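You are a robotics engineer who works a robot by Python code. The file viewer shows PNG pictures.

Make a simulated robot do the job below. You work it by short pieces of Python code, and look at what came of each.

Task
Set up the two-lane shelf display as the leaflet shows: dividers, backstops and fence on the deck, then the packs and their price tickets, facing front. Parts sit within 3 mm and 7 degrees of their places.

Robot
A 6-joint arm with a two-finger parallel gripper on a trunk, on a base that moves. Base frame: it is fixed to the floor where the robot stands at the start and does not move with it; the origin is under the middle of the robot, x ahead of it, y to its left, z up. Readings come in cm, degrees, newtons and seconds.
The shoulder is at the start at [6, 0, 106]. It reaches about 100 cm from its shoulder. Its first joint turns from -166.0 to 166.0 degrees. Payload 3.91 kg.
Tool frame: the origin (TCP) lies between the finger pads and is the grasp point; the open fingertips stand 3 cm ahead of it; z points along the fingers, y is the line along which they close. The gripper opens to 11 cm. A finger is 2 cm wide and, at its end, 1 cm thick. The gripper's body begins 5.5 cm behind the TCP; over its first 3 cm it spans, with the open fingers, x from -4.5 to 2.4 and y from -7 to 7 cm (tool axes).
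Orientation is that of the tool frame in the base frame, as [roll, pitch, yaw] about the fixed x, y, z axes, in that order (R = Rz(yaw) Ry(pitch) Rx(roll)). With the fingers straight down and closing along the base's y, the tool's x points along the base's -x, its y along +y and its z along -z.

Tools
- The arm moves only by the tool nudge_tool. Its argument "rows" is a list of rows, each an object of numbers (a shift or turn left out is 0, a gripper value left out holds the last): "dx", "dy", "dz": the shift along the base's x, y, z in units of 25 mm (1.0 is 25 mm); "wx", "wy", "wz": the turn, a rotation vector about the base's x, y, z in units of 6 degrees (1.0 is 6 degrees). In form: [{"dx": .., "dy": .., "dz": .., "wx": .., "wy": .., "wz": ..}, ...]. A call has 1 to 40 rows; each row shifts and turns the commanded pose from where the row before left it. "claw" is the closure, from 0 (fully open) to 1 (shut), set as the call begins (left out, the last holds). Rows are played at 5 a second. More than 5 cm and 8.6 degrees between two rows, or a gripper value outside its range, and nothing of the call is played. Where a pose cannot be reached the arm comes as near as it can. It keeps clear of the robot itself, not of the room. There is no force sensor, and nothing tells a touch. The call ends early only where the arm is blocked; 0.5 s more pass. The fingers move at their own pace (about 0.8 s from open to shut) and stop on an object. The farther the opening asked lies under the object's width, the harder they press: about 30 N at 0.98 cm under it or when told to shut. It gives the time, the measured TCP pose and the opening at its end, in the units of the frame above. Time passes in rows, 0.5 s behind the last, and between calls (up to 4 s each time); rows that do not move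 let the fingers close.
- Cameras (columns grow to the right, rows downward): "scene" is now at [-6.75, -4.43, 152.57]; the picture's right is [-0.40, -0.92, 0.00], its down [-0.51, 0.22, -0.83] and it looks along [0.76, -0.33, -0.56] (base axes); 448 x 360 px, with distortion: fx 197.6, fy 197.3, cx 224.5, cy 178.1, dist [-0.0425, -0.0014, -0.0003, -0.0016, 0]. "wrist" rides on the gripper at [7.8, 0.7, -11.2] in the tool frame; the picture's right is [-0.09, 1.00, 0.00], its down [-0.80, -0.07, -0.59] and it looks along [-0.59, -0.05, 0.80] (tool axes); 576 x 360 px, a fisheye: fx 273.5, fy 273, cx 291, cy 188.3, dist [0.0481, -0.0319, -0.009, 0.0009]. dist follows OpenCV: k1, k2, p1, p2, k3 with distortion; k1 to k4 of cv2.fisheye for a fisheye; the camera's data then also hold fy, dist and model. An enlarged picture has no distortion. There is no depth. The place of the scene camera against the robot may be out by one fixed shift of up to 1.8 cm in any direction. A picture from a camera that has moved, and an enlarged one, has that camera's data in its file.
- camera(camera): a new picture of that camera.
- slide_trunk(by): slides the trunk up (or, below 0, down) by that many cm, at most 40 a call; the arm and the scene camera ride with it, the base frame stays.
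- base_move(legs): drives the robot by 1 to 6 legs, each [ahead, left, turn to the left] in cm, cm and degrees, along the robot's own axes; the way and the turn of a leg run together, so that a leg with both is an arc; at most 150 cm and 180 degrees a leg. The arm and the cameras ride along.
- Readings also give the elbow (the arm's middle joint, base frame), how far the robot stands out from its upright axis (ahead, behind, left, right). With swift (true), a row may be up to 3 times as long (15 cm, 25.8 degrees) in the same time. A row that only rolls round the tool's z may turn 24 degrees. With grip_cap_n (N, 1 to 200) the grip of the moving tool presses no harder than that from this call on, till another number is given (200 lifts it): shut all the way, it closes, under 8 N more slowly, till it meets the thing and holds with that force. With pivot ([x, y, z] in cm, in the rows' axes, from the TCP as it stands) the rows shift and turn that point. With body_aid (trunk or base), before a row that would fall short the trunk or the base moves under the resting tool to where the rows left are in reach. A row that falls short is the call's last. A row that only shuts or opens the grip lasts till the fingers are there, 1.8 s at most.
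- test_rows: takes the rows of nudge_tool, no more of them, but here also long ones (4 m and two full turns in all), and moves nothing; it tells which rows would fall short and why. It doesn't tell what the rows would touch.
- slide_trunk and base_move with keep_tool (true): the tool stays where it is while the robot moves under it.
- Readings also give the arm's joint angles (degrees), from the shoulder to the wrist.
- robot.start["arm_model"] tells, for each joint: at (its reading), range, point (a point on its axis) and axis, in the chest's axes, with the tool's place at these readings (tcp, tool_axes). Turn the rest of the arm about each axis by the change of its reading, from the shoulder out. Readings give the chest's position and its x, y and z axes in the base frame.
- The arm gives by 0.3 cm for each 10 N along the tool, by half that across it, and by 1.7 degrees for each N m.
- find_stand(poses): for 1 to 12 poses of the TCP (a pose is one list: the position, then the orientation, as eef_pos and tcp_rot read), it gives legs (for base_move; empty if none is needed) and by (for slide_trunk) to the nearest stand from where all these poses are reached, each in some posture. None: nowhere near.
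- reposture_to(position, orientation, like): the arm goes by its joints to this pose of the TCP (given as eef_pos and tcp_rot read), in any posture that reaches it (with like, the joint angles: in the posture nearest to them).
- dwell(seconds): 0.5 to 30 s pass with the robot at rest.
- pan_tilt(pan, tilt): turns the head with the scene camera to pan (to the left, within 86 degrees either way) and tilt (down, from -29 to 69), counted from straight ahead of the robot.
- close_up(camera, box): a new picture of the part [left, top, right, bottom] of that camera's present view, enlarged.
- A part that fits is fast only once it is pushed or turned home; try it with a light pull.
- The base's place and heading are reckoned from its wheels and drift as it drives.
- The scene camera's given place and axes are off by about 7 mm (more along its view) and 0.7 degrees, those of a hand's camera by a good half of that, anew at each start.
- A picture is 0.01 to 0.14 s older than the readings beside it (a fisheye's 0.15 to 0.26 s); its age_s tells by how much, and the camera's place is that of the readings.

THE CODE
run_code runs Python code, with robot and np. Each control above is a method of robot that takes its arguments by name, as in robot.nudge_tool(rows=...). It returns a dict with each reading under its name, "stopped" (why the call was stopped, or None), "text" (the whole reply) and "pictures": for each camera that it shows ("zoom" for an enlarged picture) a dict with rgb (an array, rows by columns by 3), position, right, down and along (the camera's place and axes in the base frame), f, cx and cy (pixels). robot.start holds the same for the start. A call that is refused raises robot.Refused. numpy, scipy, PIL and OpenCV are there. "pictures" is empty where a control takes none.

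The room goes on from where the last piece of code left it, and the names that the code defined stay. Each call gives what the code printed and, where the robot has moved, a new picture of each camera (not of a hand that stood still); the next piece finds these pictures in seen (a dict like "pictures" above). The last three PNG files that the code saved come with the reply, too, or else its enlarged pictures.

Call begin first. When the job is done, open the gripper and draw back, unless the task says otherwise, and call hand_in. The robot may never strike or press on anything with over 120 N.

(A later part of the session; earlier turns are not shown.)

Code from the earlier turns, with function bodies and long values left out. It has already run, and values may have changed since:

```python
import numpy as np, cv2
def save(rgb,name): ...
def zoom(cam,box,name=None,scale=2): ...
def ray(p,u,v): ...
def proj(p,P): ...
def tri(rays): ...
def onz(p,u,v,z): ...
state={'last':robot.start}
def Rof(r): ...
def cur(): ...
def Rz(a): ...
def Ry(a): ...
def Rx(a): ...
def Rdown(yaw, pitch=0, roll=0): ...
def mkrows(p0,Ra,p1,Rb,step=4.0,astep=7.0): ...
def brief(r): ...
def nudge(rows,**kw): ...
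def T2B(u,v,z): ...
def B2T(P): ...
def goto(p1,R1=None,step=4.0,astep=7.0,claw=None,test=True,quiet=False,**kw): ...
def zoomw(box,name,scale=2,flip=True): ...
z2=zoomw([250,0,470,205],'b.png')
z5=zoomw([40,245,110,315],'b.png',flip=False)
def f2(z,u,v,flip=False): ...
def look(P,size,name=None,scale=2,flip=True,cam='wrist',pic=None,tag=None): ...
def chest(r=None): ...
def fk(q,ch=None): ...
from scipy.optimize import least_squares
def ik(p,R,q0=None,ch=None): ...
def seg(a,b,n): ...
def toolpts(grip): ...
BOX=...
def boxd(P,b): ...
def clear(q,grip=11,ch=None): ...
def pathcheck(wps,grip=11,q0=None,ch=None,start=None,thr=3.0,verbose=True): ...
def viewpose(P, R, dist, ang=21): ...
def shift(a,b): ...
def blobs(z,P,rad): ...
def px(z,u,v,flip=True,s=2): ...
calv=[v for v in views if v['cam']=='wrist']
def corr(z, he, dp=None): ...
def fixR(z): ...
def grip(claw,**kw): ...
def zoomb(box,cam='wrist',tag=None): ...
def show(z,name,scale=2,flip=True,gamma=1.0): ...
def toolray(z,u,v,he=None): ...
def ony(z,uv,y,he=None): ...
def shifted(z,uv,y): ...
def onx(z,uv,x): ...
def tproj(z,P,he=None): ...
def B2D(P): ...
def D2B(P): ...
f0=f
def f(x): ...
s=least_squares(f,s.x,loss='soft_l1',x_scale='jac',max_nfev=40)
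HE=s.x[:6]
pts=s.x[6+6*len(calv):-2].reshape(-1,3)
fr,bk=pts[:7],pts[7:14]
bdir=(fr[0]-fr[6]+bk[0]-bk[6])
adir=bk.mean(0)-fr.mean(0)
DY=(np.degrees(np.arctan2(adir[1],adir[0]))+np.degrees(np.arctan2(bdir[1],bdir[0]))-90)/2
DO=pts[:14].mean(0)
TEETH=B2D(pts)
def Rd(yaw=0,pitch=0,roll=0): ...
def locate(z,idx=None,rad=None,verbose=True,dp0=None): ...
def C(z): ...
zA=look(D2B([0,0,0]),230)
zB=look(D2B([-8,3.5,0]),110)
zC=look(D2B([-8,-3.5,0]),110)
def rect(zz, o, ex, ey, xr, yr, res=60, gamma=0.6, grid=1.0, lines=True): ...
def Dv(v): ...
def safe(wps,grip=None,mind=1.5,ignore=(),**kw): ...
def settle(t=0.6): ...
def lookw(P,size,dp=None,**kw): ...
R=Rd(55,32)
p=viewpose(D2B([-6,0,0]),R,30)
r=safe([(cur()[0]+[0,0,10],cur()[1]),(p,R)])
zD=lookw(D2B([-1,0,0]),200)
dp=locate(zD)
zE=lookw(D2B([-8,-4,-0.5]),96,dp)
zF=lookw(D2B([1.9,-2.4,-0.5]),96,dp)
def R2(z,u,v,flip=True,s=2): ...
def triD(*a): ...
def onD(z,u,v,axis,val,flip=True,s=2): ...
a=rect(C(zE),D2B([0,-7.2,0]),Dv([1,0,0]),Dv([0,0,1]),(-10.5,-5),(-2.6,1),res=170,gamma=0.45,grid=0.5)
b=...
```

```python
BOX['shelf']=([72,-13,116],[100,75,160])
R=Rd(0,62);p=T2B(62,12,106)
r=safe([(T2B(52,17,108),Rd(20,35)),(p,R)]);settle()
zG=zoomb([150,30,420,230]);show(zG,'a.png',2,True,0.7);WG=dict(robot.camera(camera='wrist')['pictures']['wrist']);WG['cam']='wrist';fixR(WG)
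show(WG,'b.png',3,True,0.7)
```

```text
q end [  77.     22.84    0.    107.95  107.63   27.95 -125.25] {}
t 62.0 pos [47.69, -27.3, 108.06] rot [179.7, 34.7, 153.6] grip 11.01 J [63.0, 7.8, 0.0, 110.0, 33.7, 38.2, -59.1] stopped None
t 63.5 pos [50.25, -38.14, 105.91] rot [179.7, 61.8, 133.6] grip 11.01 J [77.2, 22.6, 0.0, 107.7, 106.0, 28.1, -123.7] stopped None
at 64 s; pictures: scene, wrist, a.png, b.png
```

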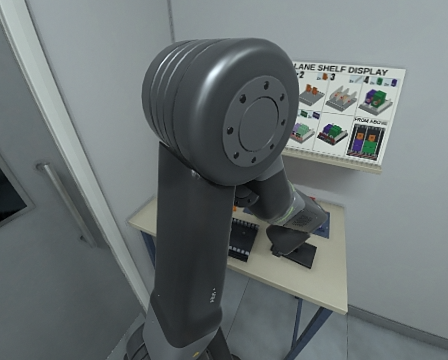

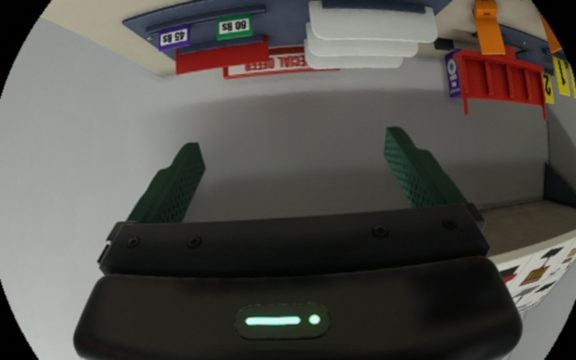

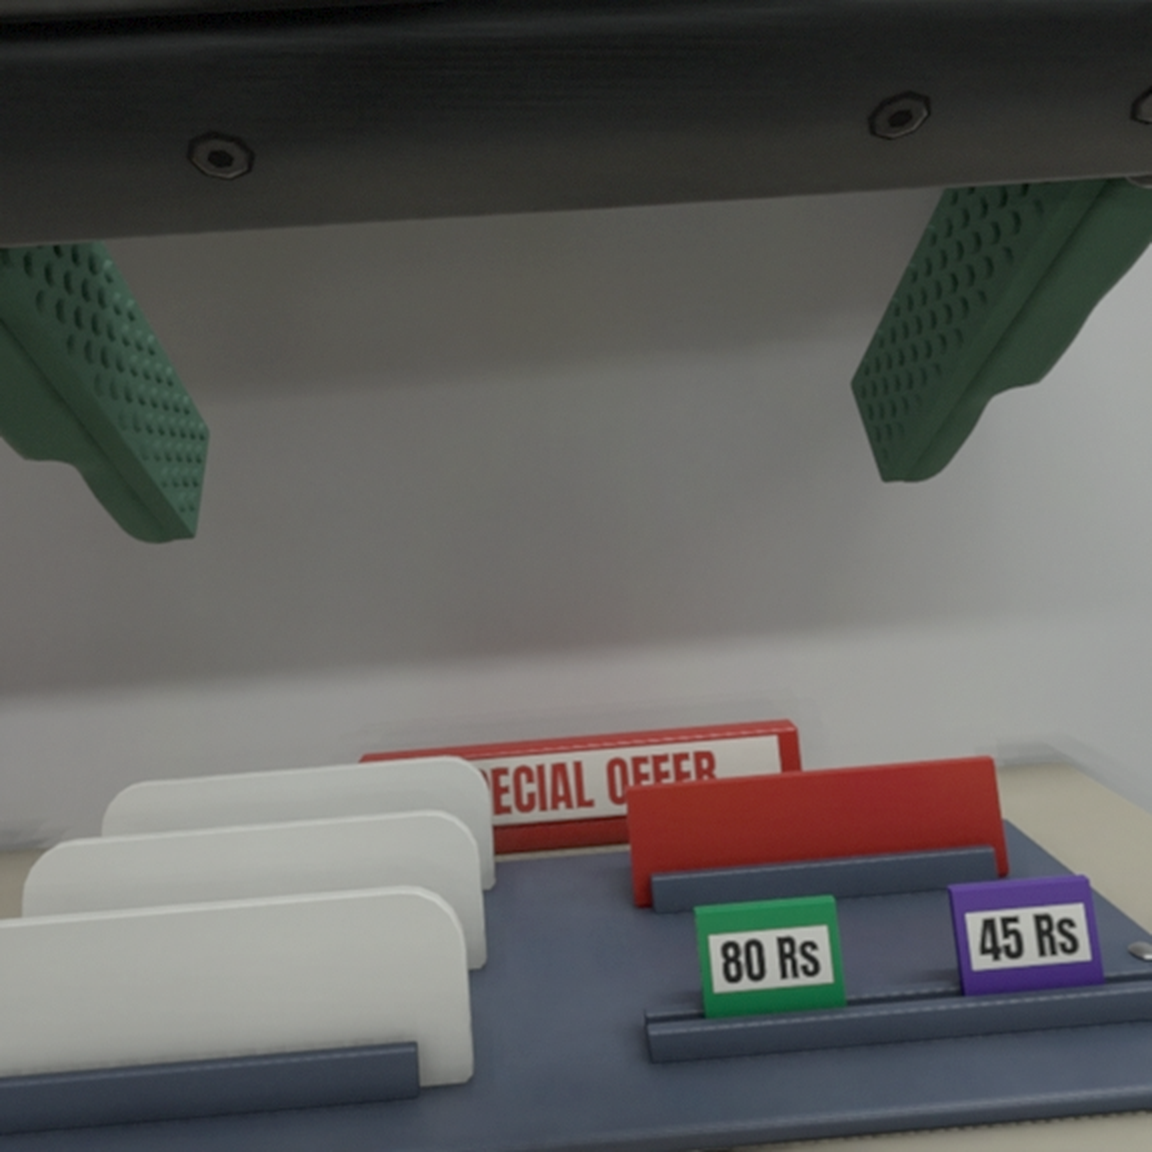

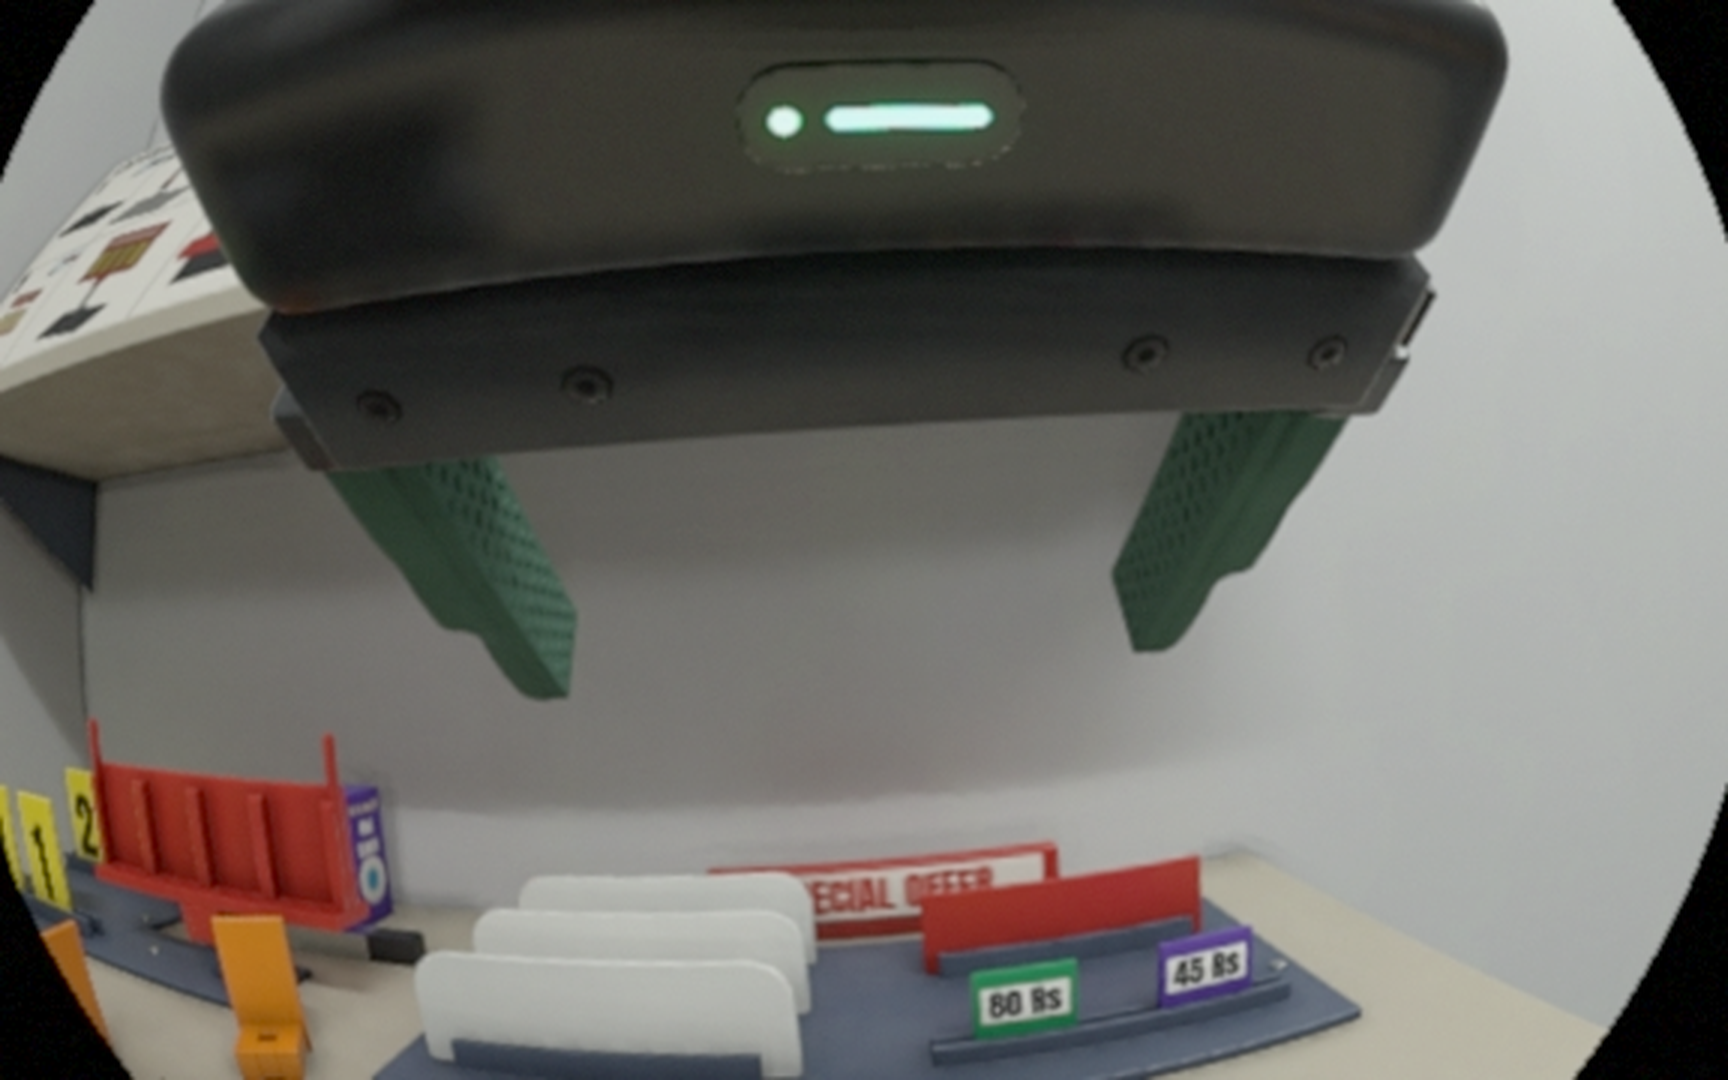

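```python
ZT=DO[2]-1.87;print(ZT)
def onT(z,u,v,axis,val,flip=True,s=2):
    o,d=R2(z,u,v,flip,s);o=B2T(o);d=B2T(d);return o+d*(val-o[axis])/d[axis]
print('table back',onT(zG,1060,765,2,ZT),onT(zG,1000,769,2,ZT),onT(zG,10,853,2,ZT),onT(WG,450,908,2,ZT,s=3))
for uw in (97,99,101):
    Pb=onT(WG,200,464,0,uw,s=3);print(uw,Pb,onT(WG,100,480,0,uw,s=3),'front',onT(WG,100,358,2,Pb[2],s=3),onT(WG,250,317,2,Pb[2],s=3))
# the earlier wrist view of the shelf's right corner
z5['cam']='wrist';fixR(z5);o,d=R2(z5,445,396,False);o=B2T(o);d=B2T(d)
for u in (74,76,78,80): print(o+d*(u-o[0])/d[0])
```

```text
88.1572742836782
table back [ 95.89 -11.56  88.16] [96.05 -8.77 88.16] [96.29 37.79 88.16] [96.62 38.64 88.16]
97 [ 97.    59.46 119.07] [ 97.    72.72 119.13] front [ 75.85  47.55 119.07] [ 75.85  36.58 119.07]
99 [ 99.    61.41 119.66] [ 99.    75.22 119.72] front [ 76.97  49.02 119.66] [ 76.98  37.59 119.66]
101 [101.    63.37 120.25] [101.    77.73 120.31] front [ 78.1   50.48 120.25] [ 78.1   38.6  120.25]
[ 74.   -10.44 119.53]
[ 76.   -13.08 119.14]
[ 78.   -15.72 118.75]
[ 80.   -18.37 118.36]
at 64 s; pictures: none, as the robot has not moved
```

```python
BOX['shelf']=([75.3,-14,118.7],[100,75,160]);BOX['wall']=([96.3,-50,0],[100,100,200])
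r=safe([(T2B(56,15,110),Rd(10,35)),(T2B(66,12,110),Rd(0,18))]);settle()
zH0=lookw(D2B([3,0,0]),220)
try: dp=locate(zH0)
except Exception as e: print(e);dp=None
zH=lookw(T2B(82,23,91),150,dp);zI=lookw(T2B(81,3,91),150,dp)
show(zH,'a.png',2,True,0.8);show(zI,'b.png',2,True,0.8)
```

```text
q end [ 56.78  25.86   0.    84.15   3.88  52.31 -12.1 ] {}
t 65.5 pos [48.5, -31.4, 110.12] rot [-179.7, 35.5, 143.5] grip 11.01 J [60.6, 9.3, 0.0, 106.1, 24.5, 33.8, -40.7] stopped None
t 66.5 pos [53.28, -41.06, 109.9] rot [-179.8, 17.7, 133.6] grip 11.01 J [56.7, 25.9, 0.0, 84.0, 3.8, 52.7, -12.1] stopped None
locate n 18 med res mm 0.0798315944295699 dp [ 0.02 -0.06 -0.31] [ 0.41 -0.29  0.03]
at 67 s; pictures: scene, wrist, a.png, b.png
```

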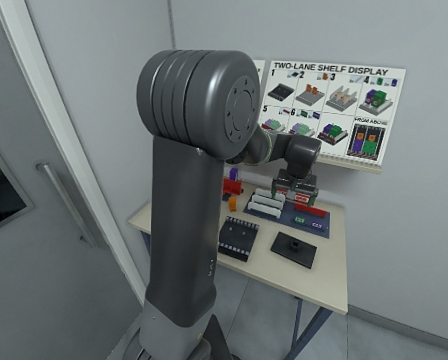

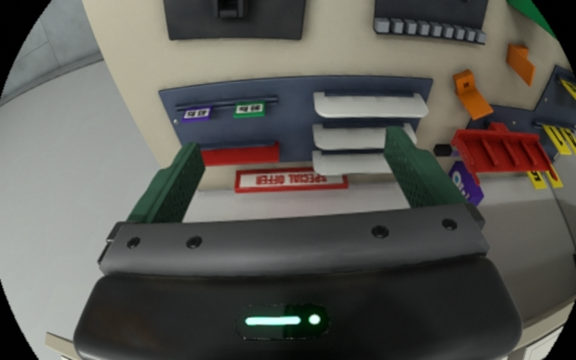

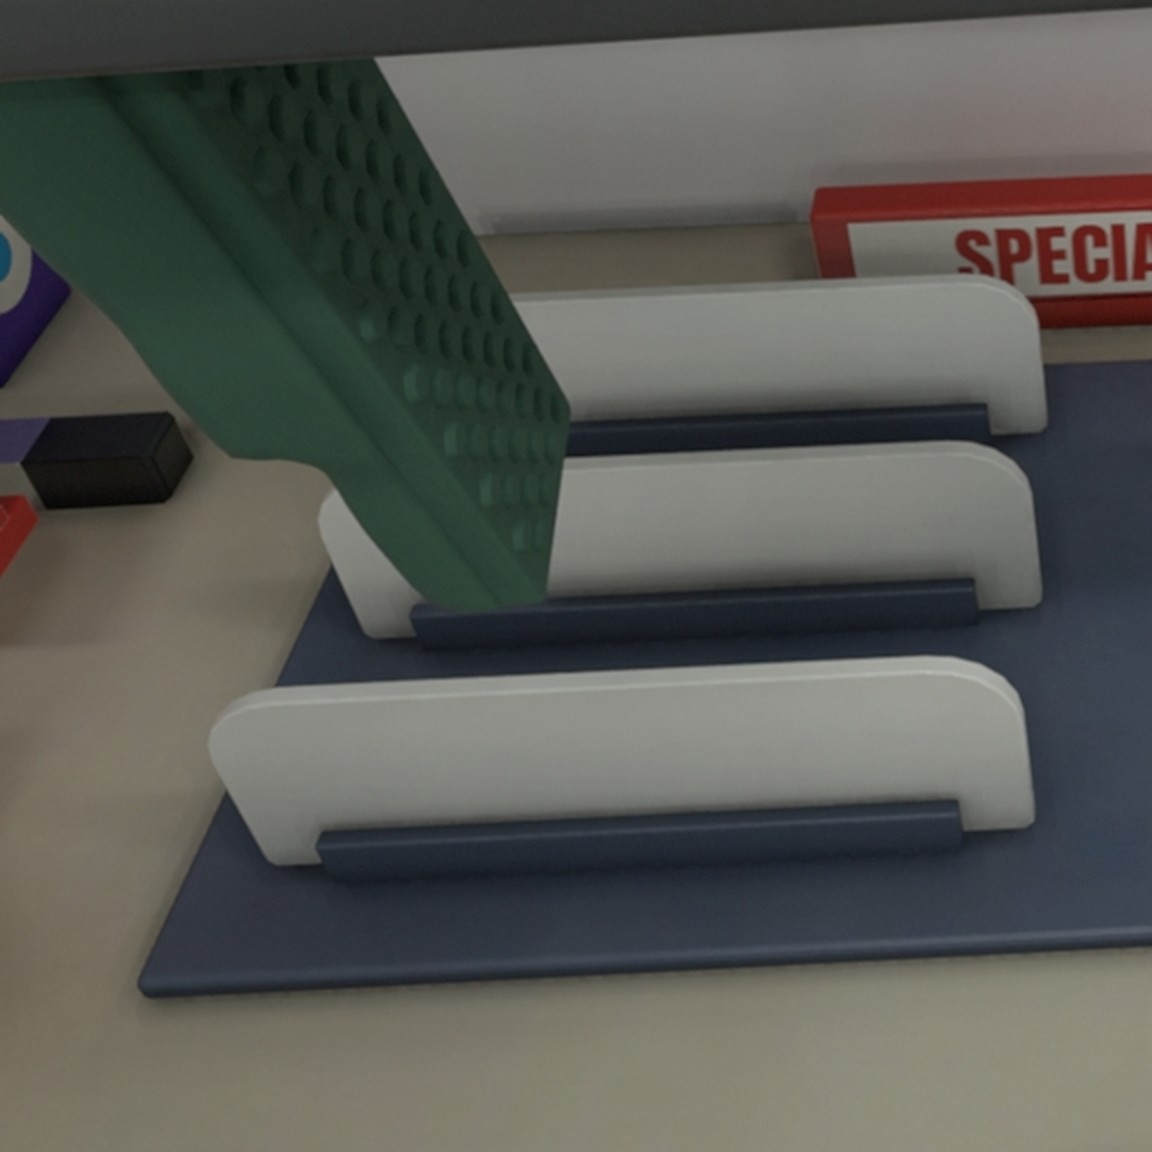

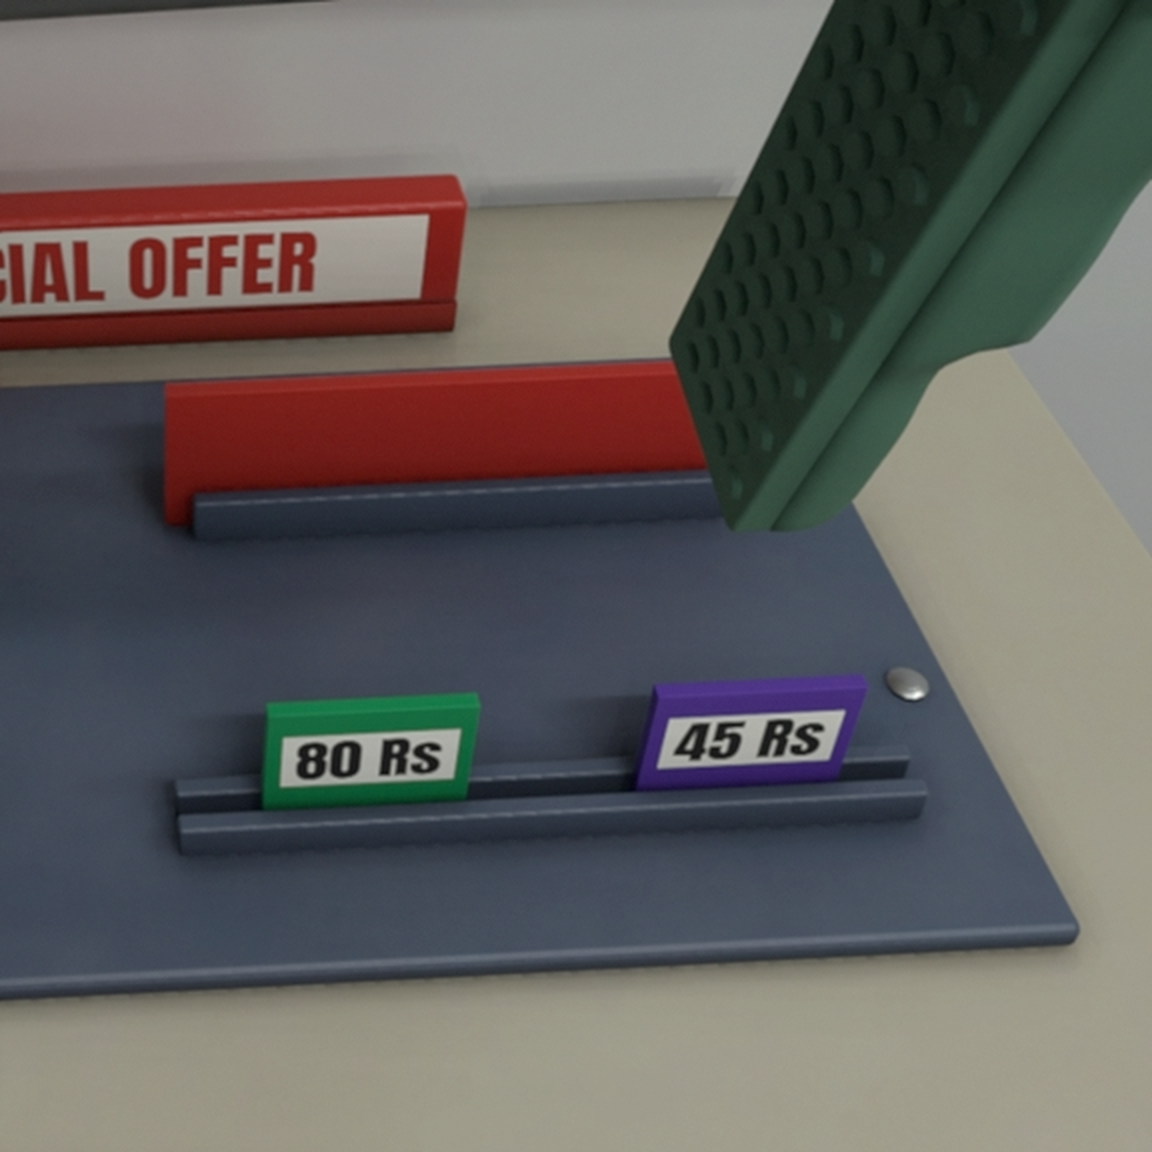

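```python
for use_dp in (True,False):
    if not use_dp:
        for z in (zH,zI): z['dp_old']=z.pop('dp')
    print('dp',use_dp)
    for n,a in [('div1 BR',[(zG,473,1080),(zH,1035,827)]),('div2 BR',[(zG,486,967),(zH,1043,606)]),('div3 BR',[(zG,495,888),(zH,1048,431)]),
      ('rail1 top R',[(zG,417,1045),(zH,958,805)]),
      ('fence TL',[(zG,627,789),(zI,165,396)]),('fence BL',[(zG,635,905),(zI,165,524)]),
      ('tg TL',[(zG,695,911),(zI,266,715)]),('tg TR',[(zG,835,900),(zI,480,706)]),('tp TL',[(zG,948,890),(zI,653,698)]),('tp TR',[(zG,1090,881),(zI,867,688)]),('trail top L',[(zG,648,1028),(zI,180,826)])]:
        print(n,*triD(*a))
for z in (zH,zI): z['dp']=z['dp_old']
```

```text
dp True
div1 BR [ 15.79 -14.16  -1.  ] 0.05
div2 BR [ 21.08 -14.38  -0.96] 0.04
div3 BR [ 26.35 -14.59  -0.92] 0.05
rail1 top R [ 15.72 -12.82  -0.01] 0.03
fence TL [ 23.63 -19.41   2.95] 0.09
fence BL [ 23.7  -19.37  -0.79] 0.07
tg TL [ 16.02 -20.24   2.33] 0.07
tg TR [ 15.81 -23.93   2.35] 0.09
tp TL [ 15.62 -26.9    2.39] 0.11
tp TR [ 15.5  -30.66   2.31] 0.13
trail top L [ 15.77 -18.72  -0.22] 0.06
dp False
div1 BR [ 16.1  -14.21  -1.18] 0.03
div2 BR [ 21.51 -14.44  -1.17] 0.04
div3 BR [ 26.92 -14.64  -1.16] 0.03
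rail1 top R [ 16.01 -12.85  -0.17] 0.03
fence TL [ 24.23 -19.54   2.75] 0.02
fence BL [ 24.28 -19.52  -1.05] 0.02
tg TL [ 16.42 -20.38   2.15] 0.01
tg TR [ 16.24 -24.15   2.15] 0.0
tp TL [ 16.09 -27.2    2.17] 0.0
tp TR [ 16.01 -31.06   2.07] 0.02
trail top L [ 16.13 -18.84  -0.42] 0.02
at 67 s; pictures: none, as the robot has not moved
```

```python
r=safe([(T2B(60,20,112),Rd(10,10)),(T2B(65,36,110),Rd(10,8))]);settle()
zJ0=lookw(D2B([1,0,0]),190);dp=locate(zJ0)
zJ=lookw(T2B(71,39.5,90),110,dp);zJ2=lookw(T2B(80,42,96),200,dp);zJ3=lookw(T2B(58,50,94),260,dp)
show(zJ,'a.png',2,True,0.8);show(zJ2,'b.png',2,True,0.8);show(zJ3,'c.png',2,True,0.8)
```

```text
q end [28.23 27.42  0.   81.48 -1.37 63.19  8.88] {}
t 68.1 pos [54.92, -30.99, 112.15] rot [-180.0, 10.0, 143.5] grip 11.01 J [47.5, 18.1, 0.0, 89.9, 2.1, 62.2, -11.7] stopped None
t 70.1 pos [70.32, -24.36, 109.86] rot [179.8, 7.9, 143.4] grip 11.01 J [28.5, 27.4, 0.0, 81.3, -1.1, 63.3, 8.6] stopped None
locate n 11 med res mm 0.028199143832470366 dp [-0.07 -0.01 -0.03] [-0.01 -0.01  0.01]
at 71 s; pictures: scene, wrist, a.png, b.png, c.png
```

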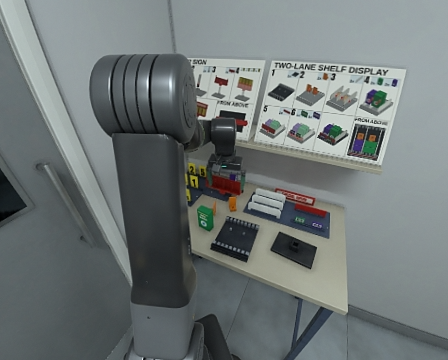

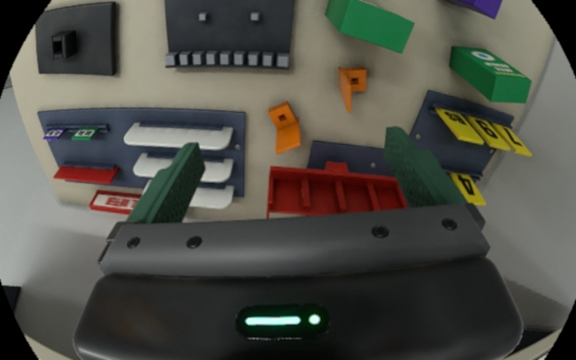

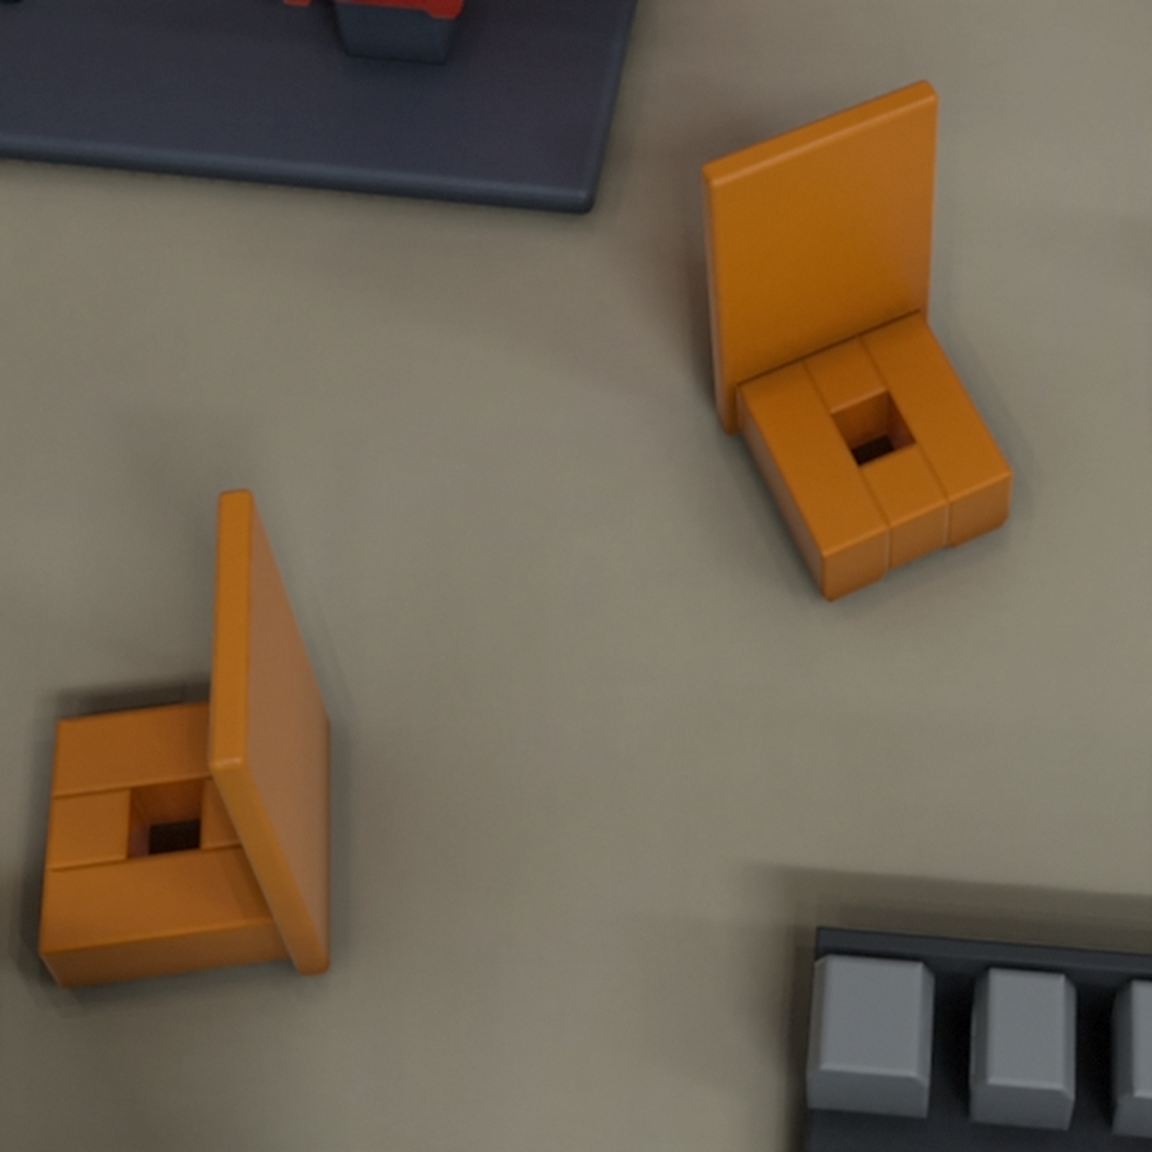

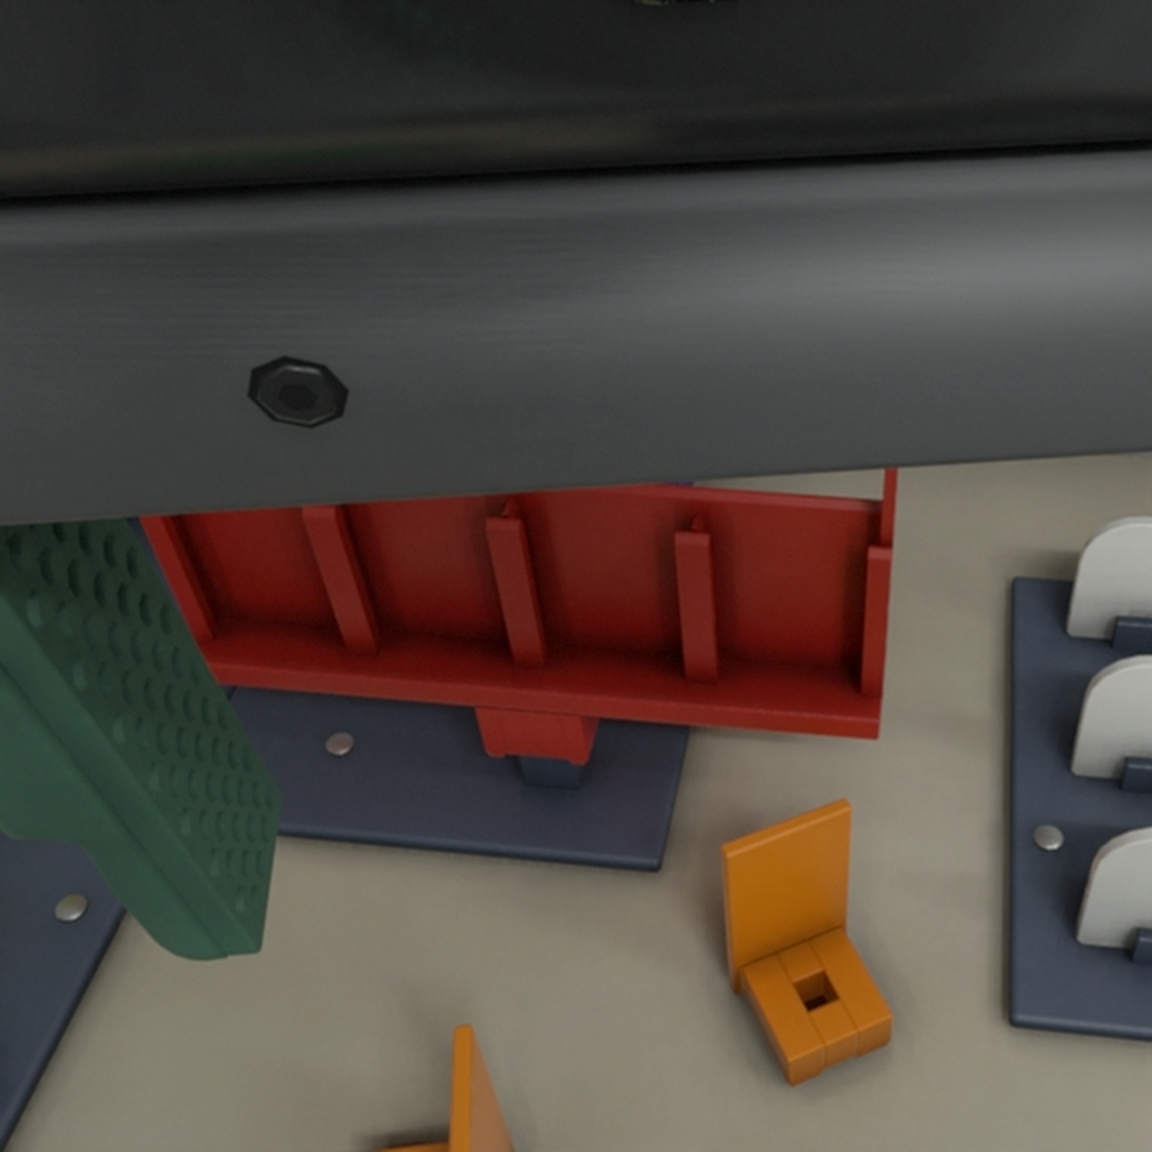

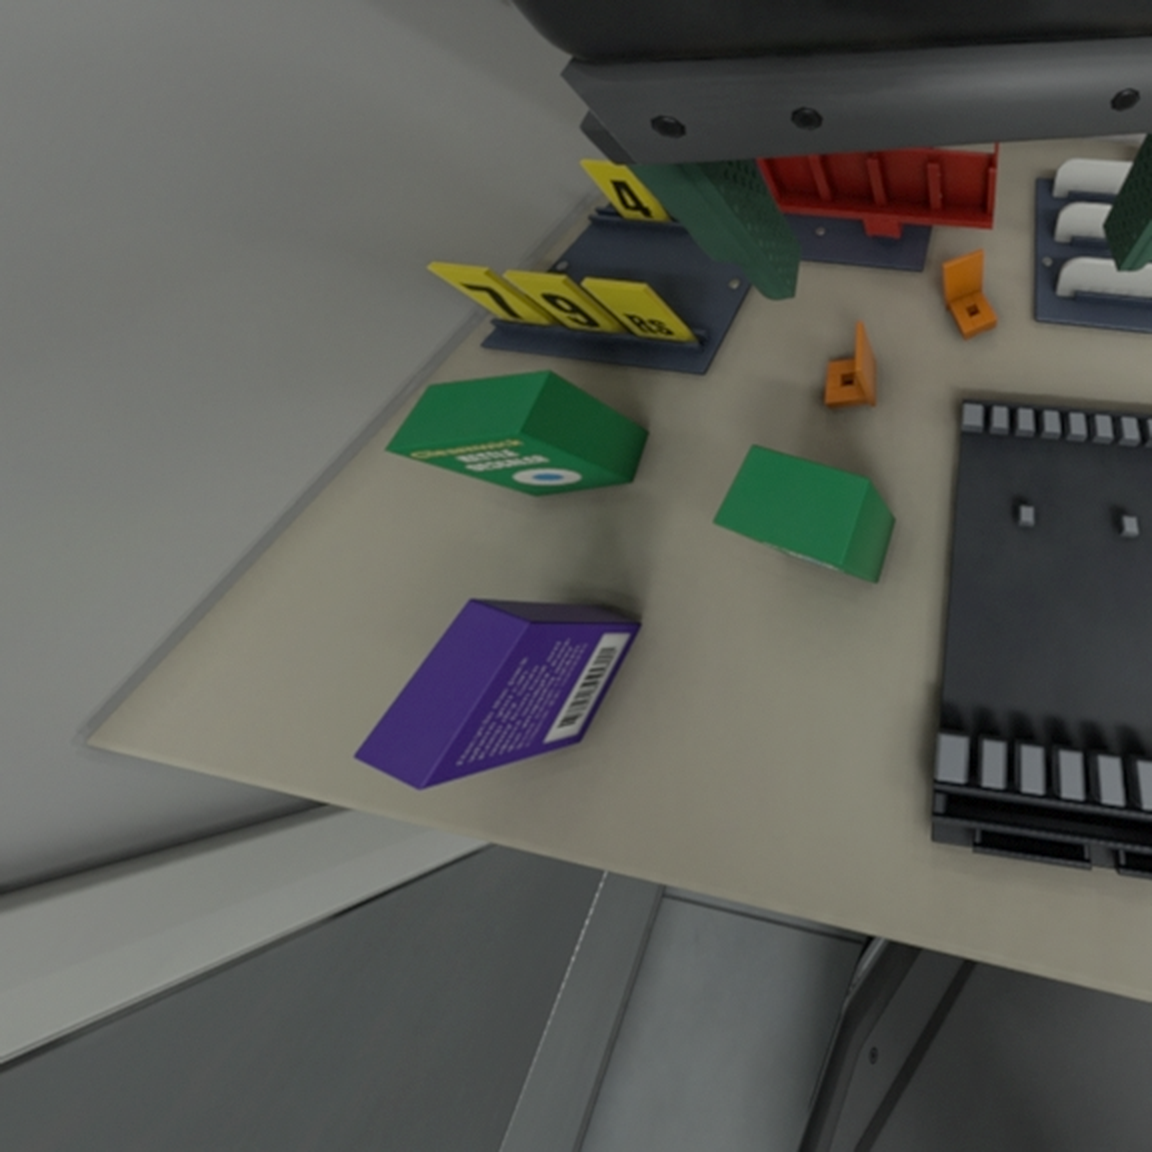

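```python
for n,a in [('bs2 top L',[(zJ,705,180),(zD,669,134)]),('bs2 top R',[(zJ,938,97),(zD,764,140)]),('bs2 foot FL top',[(zJ,824,556),(zD,655,294)]),('bs2 foot FR top',[(zJ,1012,473),(zD,741,303)]),
 ('bs2 foot FL bot',[(zJ,829,600),(zD,656,328)]),('bs2 hole',[(zJ,874,427),(zD,703,281)]),
 ('bs1 top near',[(zJ,245,765),(zD,428,158)]),('bs1 top far',[(zJ,251,490),(zD,481,134)]),('bs1 bot near',[(zJ,328,971),(zD,431,320)]),('bs1 foot',[(zJ,41,953),(zD,366,268)]),
 ('g1 bot FR',[(zJ3,878,582),(zD,254,432)]),('g1 bot BR',[(zJ3,896,518),(zD,337,406)]),('g2 bot FR',[(zJ3,634,482),(zD,96,255)]),('g2 bot BR',[(zJ3,649,432),(zD,149,234)])]:
    print(n,*triD(*a))
for z in (z2,):
    z['cam']='wrist';fixR(z)
for n,a in [('g1 top FL',[(zJ3,713,521),(z2,807,558)]),('g1 top FR',[(zJ3,839,569),(z2,981,563)]),('g1 top BR',[(zJ3,869,478),(z2,980,490)]),('g1 bot FR',[(zJ3,878,582),(z2,985,738)]),
  ('p1 top',[(zJ3,421,787),(z2,542,869)]),('p1 top2',[(zJ3,531,623),(z2,595,717)]),('p1 top3',[(zJ3,471,600),(z2,500,714)]),('p1 bot',[(zJ3,581,741),(z2,605,1009)]),
  ('g2 top FL',[(zJ3,386,449),(z2,312,581)]),('g2 top BR',[(zJ3,550,371),(z2,501,469)]),
  ('red BR',[(zJ2,878,738),(z2,1033,268)]),('red rib R',[(zJ2,891,548),(z2,1031,171)])]:
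    print(n,*triD(*a))
print(triD((WG,329,736,True,3),(z2,1027,117)),triD((WG,93,721,True,3),(z2,668,139)))
```

```text
bs2 top L [15.13  9.18  3.89] 0.01
bs2 top R [16.59  6.35  3.94] 0.0
bs2 foot FL top [12.67  7.54 -0.87] 0.01
bs2 foot FR top [14.08  5.1  -0.88] 0.02
bs2 foot FL bot [12.7   7.47 -2.13] 0.01
bs2 hole [14.55  7.   -0.8 ] 0.0
bs1 top near [ 7.48 13.13  3.95] 0.02
bs1 top far [10.56 13.8   3.94] 0.02
bs1 bot near [ 7.44 13.14 -2.01] 0.0
bs1 foot [ 7.04 16.27 -0.85] 0.05
g1 bot FR [-1.5  11.08 -2.07] 0.0
g1 bot BR [ 1.36 10.64 -2.1 ] 0.03
g2 bot FR [ 1.81 27.03 -1.95] 0.01
g2 bot BR [ 4.63 27.75 -2.03] 0.03
g1 top FL [-0.74 16.32  8.15] 0.13
g1 top FR [-1.78 10.83  8.3 ] 0.19
g1 top BR [ 1.24 10.46  8.06] 0.14
g1 bot FR [-1.56 10.9  -1.76] 0.14
p1 top [-8.06 23.25  6.5 ] 0.14
p1 top2 [-4.17 22.62  6.53] 0.07
p1 top3 [-3.76 25.46  6.57] 0.05
p1 bot [-8.06 23.25 -1.77] 0.1
g2 top FL [ 0.59 32.25  8.04] 0.07
g2 top BR [ 4.45 27.37  8.11] 0.06
red BR [19.28  5.68  3.14] 0.13
red rib R [20.22  5.62  8.62] 0.16
(array([20.97,  5.56, 11.23]), np.float64(0.02)) (array([21.72, 23.42, 11.2 ]), np.float64(0.07))
at 71 s; pictures: none, as the robot has not moved
```

```python
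def boxedges(lo,hi):
    E=[];c=[lo,hi]
    for ax in range(3):
        o=[i for i in range(3) if i!=ax]
        for s0 in (0,1):
            for s1 in (0,1):
                a=np.zeros(3);b=np.zeros(3);a[ax]=lo[ax];b[ax]=hi[ax]
                a[o[0]]=b[o[0]]=c[s0][o[0]];a[o[1]]=b[o[1]]=c[s1][o[1]]
                n0=np.zeros(3);n0[o[0]]=2*s0-1;n1=np.zeros(3);n1[o[1]]=2*s1-1
                E.append((a,b,n0,n1))
    return E
def hitbox(o,P,lo,hi,eps=0.03):
    d=P-o
    with np.errstate(divide='ignore',invalid='ignore'):
        t0=(np.array(lo)+eps-o)/d;t1=(np.array(hi)-eps-o)/d
    tn=np.nanmax(np.minimum(t0,t1),1);tf=np.nanmin(np.maximum(t0,t1),1)
    return (tn<tf)&(tn<1-1e-4)&(tf>0)
def fingerboxes(g):
    B=[([-2.7,-7.2,-12],[2.7,7.2,-5.3])]
    for s in (-1,1):
        for z0,z1,t in ((0,3.1,1.05),(-6,0.1,1.4)):
            ys=sorted([s*(g/2-0.05),s*(g/2+t)]);B.append(([-1.15,ys[0],z0],[1.15,ys[1],z1]))
    return B
def samples(model,x,z,occ=(),step=0.2,margin=0.15,silonly=False):
    R,t,boxes,skip=model(x);zz=C(z);o=R.T@(zz['position']-t);out=[]
    for bi,(lo,hi) in enumerate(boxes):
        for ei,(a,b,n0,n1) in enumerate(boxedges(lo,hi)):
            Lg=np.linalg.norm(b-a);n=int((Lg-2*margin)/step)+1
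            if Lg<0.25: continue
            ts=np.linspace(margin/Lg,1-margin/Lg,n) if n>1 else np.array([0.5]);P=a+ts[:,None]*(b-a)
            v0=(o-P)@n0>0;v1=(o-P)@n1>0;vis=(v0^v1) if silonly else (v0|v1)
            for bj,(l2,h2) in enumerate(boxes):
                if bj!=bi: vis&=~hitbox(o,P,l2,h2,-0.04)
            if skip is not None: vis&=~skip(P,bi,ei)
            Pw=P@R.T+t
            if z['cam']=='wrist':
                Pt=(Pw-zz['tcp'])@zz['R'];ot=(zz['position']-zz['tcp'])@zz['R']
                for l2,h2 in fingerboxes(z['grip']): vis&=~hitbox(ot,Pt,l2,h2,-0.03)
            for R2_,t2,bs in occ:
                for l2,h2 in bs: vis&=~hitbox((zz['position']-t2)@R2_,(Pw-t2)@R2_,l2,h2,-0.05)
            uv=proj(zz,Pw);h,w=z['rgb'].shape[:2];vis&=(uv[:,0]>6)&(uv[:,0]<w-7)&(uv[:,1]>6)&(uv[:,1]<h-7)
            out+=[(bi,ei,tt,bool(v0[k]^v1[k])) for k,tt in enumerate(ts) if vis[k]]
    return out
def spts(model,x,S):
    R,t,boxes,_=model(x);E=[boxedges(*b) for b in boxes]
    A=np.array([E[s[0]][s[1]][0] for s in S]);B=np.array([E[s[0]][s[1]][1] for s in S]);T=np.array([s[2] for s in S])[:,None]
    return (A+T*(B-A))@R.T+t,((B-A)/np.linalg.norm(B-A,axis=1)[:,None])@R.T
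def fit(model,x0,zs,free,wins=(0.25,0.12,0.06,0.04),occ=(),prior=None,silonly=False,verbose=True,step=0.2,minG=2.0):
    x=np.array(x0,float);free=list(free)
    for win in wins:
        data=[]
        for z in zs:
            S=samples(model,x,z,occ,step=step,silonly=silonly)
            if not S: continue
            zz=C(z);P,Dr=spts(model,x,S);uv=proj(zz,P);d=proj(zz,P+0.01*Dr)-uv;d/=np.linalg.norm(d,axis=1)[:,None];n=np.c_[-d[:,1],d[:,0]]
            sc=zz['f']/np.mean((P-zz['position'])@zz['along']);w=max(2.0,win*sc);ks=np.arange(-w-1,w+1.01,0.25)
            img=cv2.GaussianBlur(np.sqrt(z['rgb'].astype(np.float32)*255),(0,0),0.7);prof=0
            for tt in (-2,0,2):
                X=(uv[:,None,:]+ks[None,:,None]*n[:,None,:]+tt*d[:,None,:]).astype(np.float32)
                prof=prof+cv2.remap(img,X[...,0],X[...,1],cv2.INTER_LINEAR)/3
            G=np.linalg.norm(prof[:,8:]-prof[:,:-8],axis=2)/2;kk=ks[4:-4];j=G.argmax(1);g=G.max(1)
            ok=(j>0)&(j<len(kk)-1)&(g>minG);m=uv+kk[j][:,None]*n
            if ok.any(): data.append((zz,[s for s,o in zip(S,ok) if o],m[ok],n[ok],sc,np.sqrt(np.minimum(g[ok]/10,1))))
        def f(y):
            xx=x.copy();xx[free]=y;res=[wt*((proj(zz,spts(model,xx,S)[0])-m)*n).sum(1)/sc/0.015 for zz,S,m,n,sc,wt in data]
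            if prior is not None: res.append(np.array([(xx[i]-v)/sg for i,v,sg in prior]))
            return np.concatenate(res)
        s=least_squares(f,x[free],loss='cauchy' if win<0.15 else 'soft_l1',max_nfev=15);x[free]=s.x
    if verbose:
        try: sd=np.sqrt(np.diag(np.linalg.inv(s.jac.T@s.jac)))*2
        except Exception: sd=None
        print('fit n',len(s.fun),'med mm',round(float(np.median(np.abs(s.fun))*0.15),3),'x',np.round(x,3).tolist(),'sd',None if sd is None else np.round(sd,2).tolist())
    return x
def overlay(z,items,scale=2,gamma=0.7,occ=(),pts=None,flip=True):
    im=cv2.resize((255*(z['rgb']/255.)**gamma).astype(np.uint8),None,fx=scale,fy=scale,interpolation=cv2.INTER_CUBIC)
    for k,(model,x) in enumerate(items):
        S=samples(model,x,z,occ,step=0.1,margin=0.0)
        if not S: continue
        for u,v in proj(C(z),spts(model,x,S)[0]): cv2.circle(im,(int(round((u+.5)*scale-.5)),int(round((v+.5)*scale-.5))),1,[(0,255,255),(255,0,255),(255,255,0),(255,255,255)][k%4],-1)
    if pts is not None:
        for u,v in proj(C(z),pts): cv2.drawMarker(im,(int(round((u+.5)*scale-.5)),int(round((v+.5)*scale-.5))),(255,0,0),cv2.MARKER_CROSS,9,1)
    return im[::-1,::-1].copy() if (z['cam']=='wrist' and flip) else im
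def poseD(x): return Rz(DY+x[3])@Ry(x[4])@Rx(x[5]),D2B(x[:3])
# backstop: origin at the hole's centre on the underside, +x from the plate toward the foot
def m_bs(x):
    H,Wp,T,Wf,Hf,d0,d1,hh=x[6:14];R,t=poseD(x)
    boxes=[([-d0-T,-Wp/2,0],[-d0,Wp/2,H]),([-d0,-Wf/2,0],[d1,Wf/2,Hf]),([-hh/2,-hh/2,Hf+0.05],[hh/2,hh/2,Hf+0.05])]
    boxes[2]=([-hh/2,-hh/2,Hf-0.001],[hh/2,hh/2,Hf])
    return R,t,boxes[:2],None
BSD=[5.98,3.2,0.4,2.8,1.2,1.4,1.4,0.8]
xb2=np.array([14.55,7.0,-2.03,-150+360,0,0]+BSD);xb1=np.array([8.7,14.9,-2.03,102,0,0]+BSD)
xb2=fit(m_bs,xb2,[zJ,zD],[0,1,2,3,6,7,8,9,10,12]);xb1=fit(m_bs,xb1,[zJ,zD],[0,1,2,3,6,7,8,9,10,12])
save(overlay(zJ,[(m_bs,xb1),(m_bs,xb2)],pts=[D2B(xb1[:3]+[0,0,xb1[10]]),D2B(xb2[:3]+[0,0,xb2[10]])]),'a.png')
```

```text
fit n 313 med mm 0.07 x [14.595, 7.05, -2.176, 209.839, 0.0, 0.0, 6.203, 3.177, 0.26, 2.774, 1.316, 1.4, 1.445, 0.8] sd [0.01, 0.01, 0.02, 0.19, 0.03, 0.01, 0.01, 0.01, 0.02, 0.02]
fit n 207 med mm 0.088 x [8.747, 14.734, -1.936, 102.021, 0.0, 0.0, 6.47, 3.634, 0.152, 2.812, 1.115, 1.4, 1.914, 0.8] sd [0.01, 0.02, 0.02, 0.39, 0.09, 0.08, 0.02, 0.02, 0.02, 0.02]
at 71 s; pictures: a.png
```

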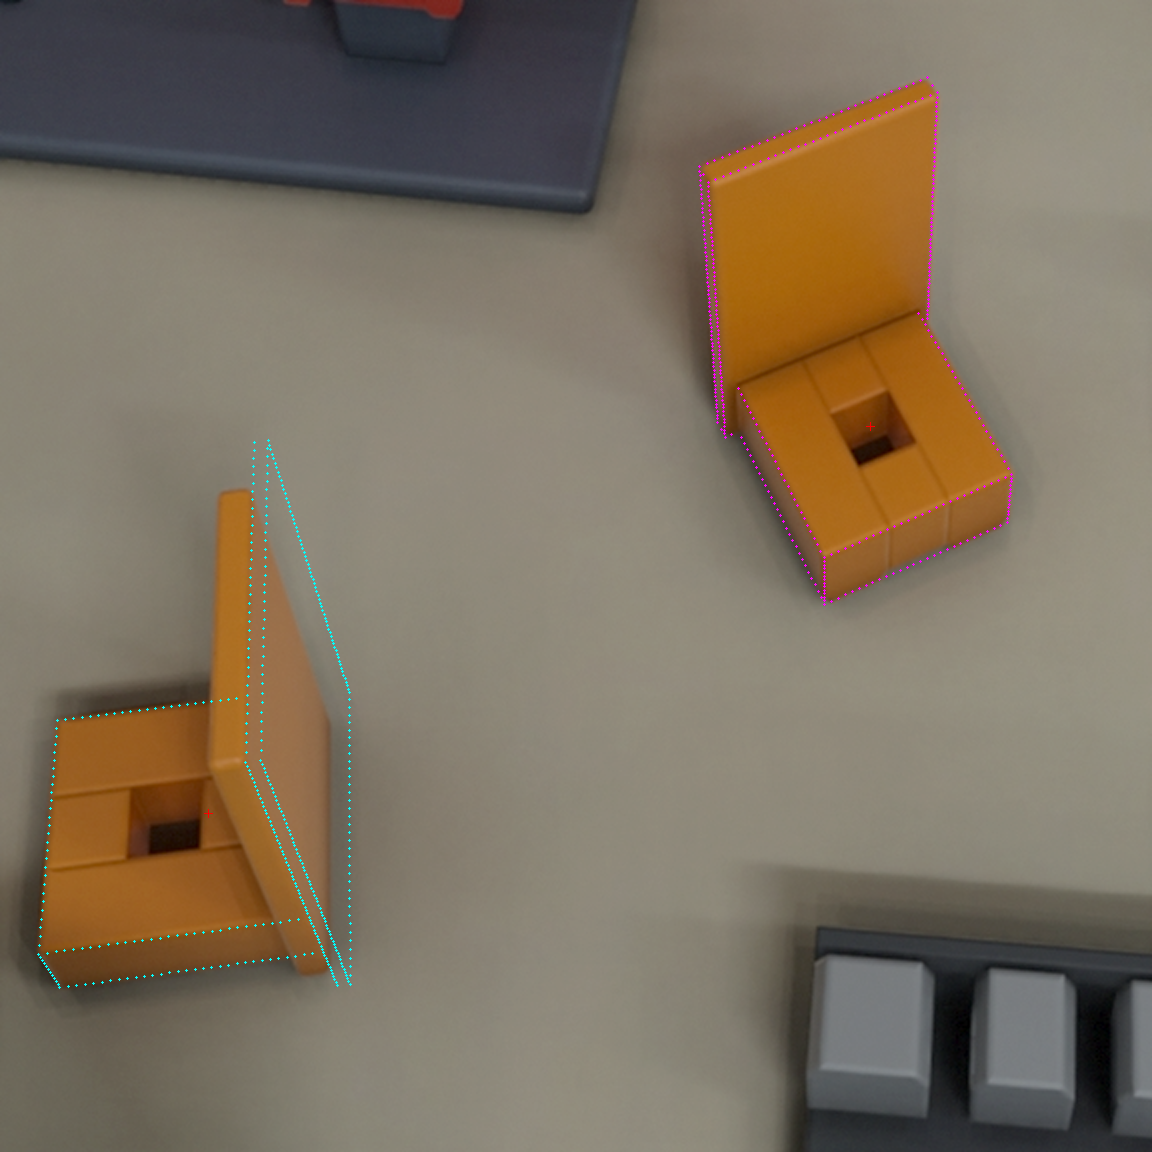

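```python
BSD=[6.0,3.18,0.38,2.78,1.2,1.4,1.4,0.8]
h1=onD(zJ,166,820,2,-0.83);print(h1)
xb1=np.array([h1[0],h1[1],-2.03,102,0,0]+BSD);xb2=np.array([14.55,7.0,-2.03,210,0,0]+BSD)
xb1=fit(m_bs,xb1,[zJ,zD],[0,1,2,3],silonly=True);xb2=fit(m_bs,xb2,[zJ,zD],[0,1,2,3],silonly=True)
fit(m_bs,xb1,[zJ,zD],[0,1,2,3,6,7,8,9,10,12],silonly=True,wins=(0.08,0.05))
save(overlay(zJ,[(m_bs,xb1),(m_bs,xb2)],pts=[D2B(xb1[:3]+[0,0,xb1[10]]),D2B(xb2[:3]+[0,0,xb2[10]])]),'a.png')
print(B2T(D2B(xb1[:3])),B2T(D2B(xb2[:3])))
```

```text
[ 8.62 15.22 -0.83]
fit n 222 med mm 0.16 x [8.691, 15.262, -2.14, 102.676, 0.0, 0.0, 6.0, 3.18, 0.38, 2.78, 1.2, 1.4, 1.4, 0.8] sd [0.01, 0.01, 0.01, 0.15]
fit n 190 med mm 0.232 x [14.583, 7.028, -2.117, 210.343, 0.0, 0.0, 6.0, 3.18, 0.38, 2.78, 1.2, 1.4, 1.4, 0.8] sd [0.01, 0.01, 0.02, 0.26]
fit n 218 med mm 0.039 x [8.675, 15.292, -2.139, 102.056, 0.0, 0.0, 5.708, 2.907, 0.449, 2.774, 1.272, 1.4, 1.37, 0.8] sd [0.01, 0.02, 0.01, 0.31, 0.11, 0.04, 0.02, 0.02, 0.02, 0.02]
[67.54 44.12 87.89] [73.65 36.05 87.91]
at 71 s; pictures: a.png
```

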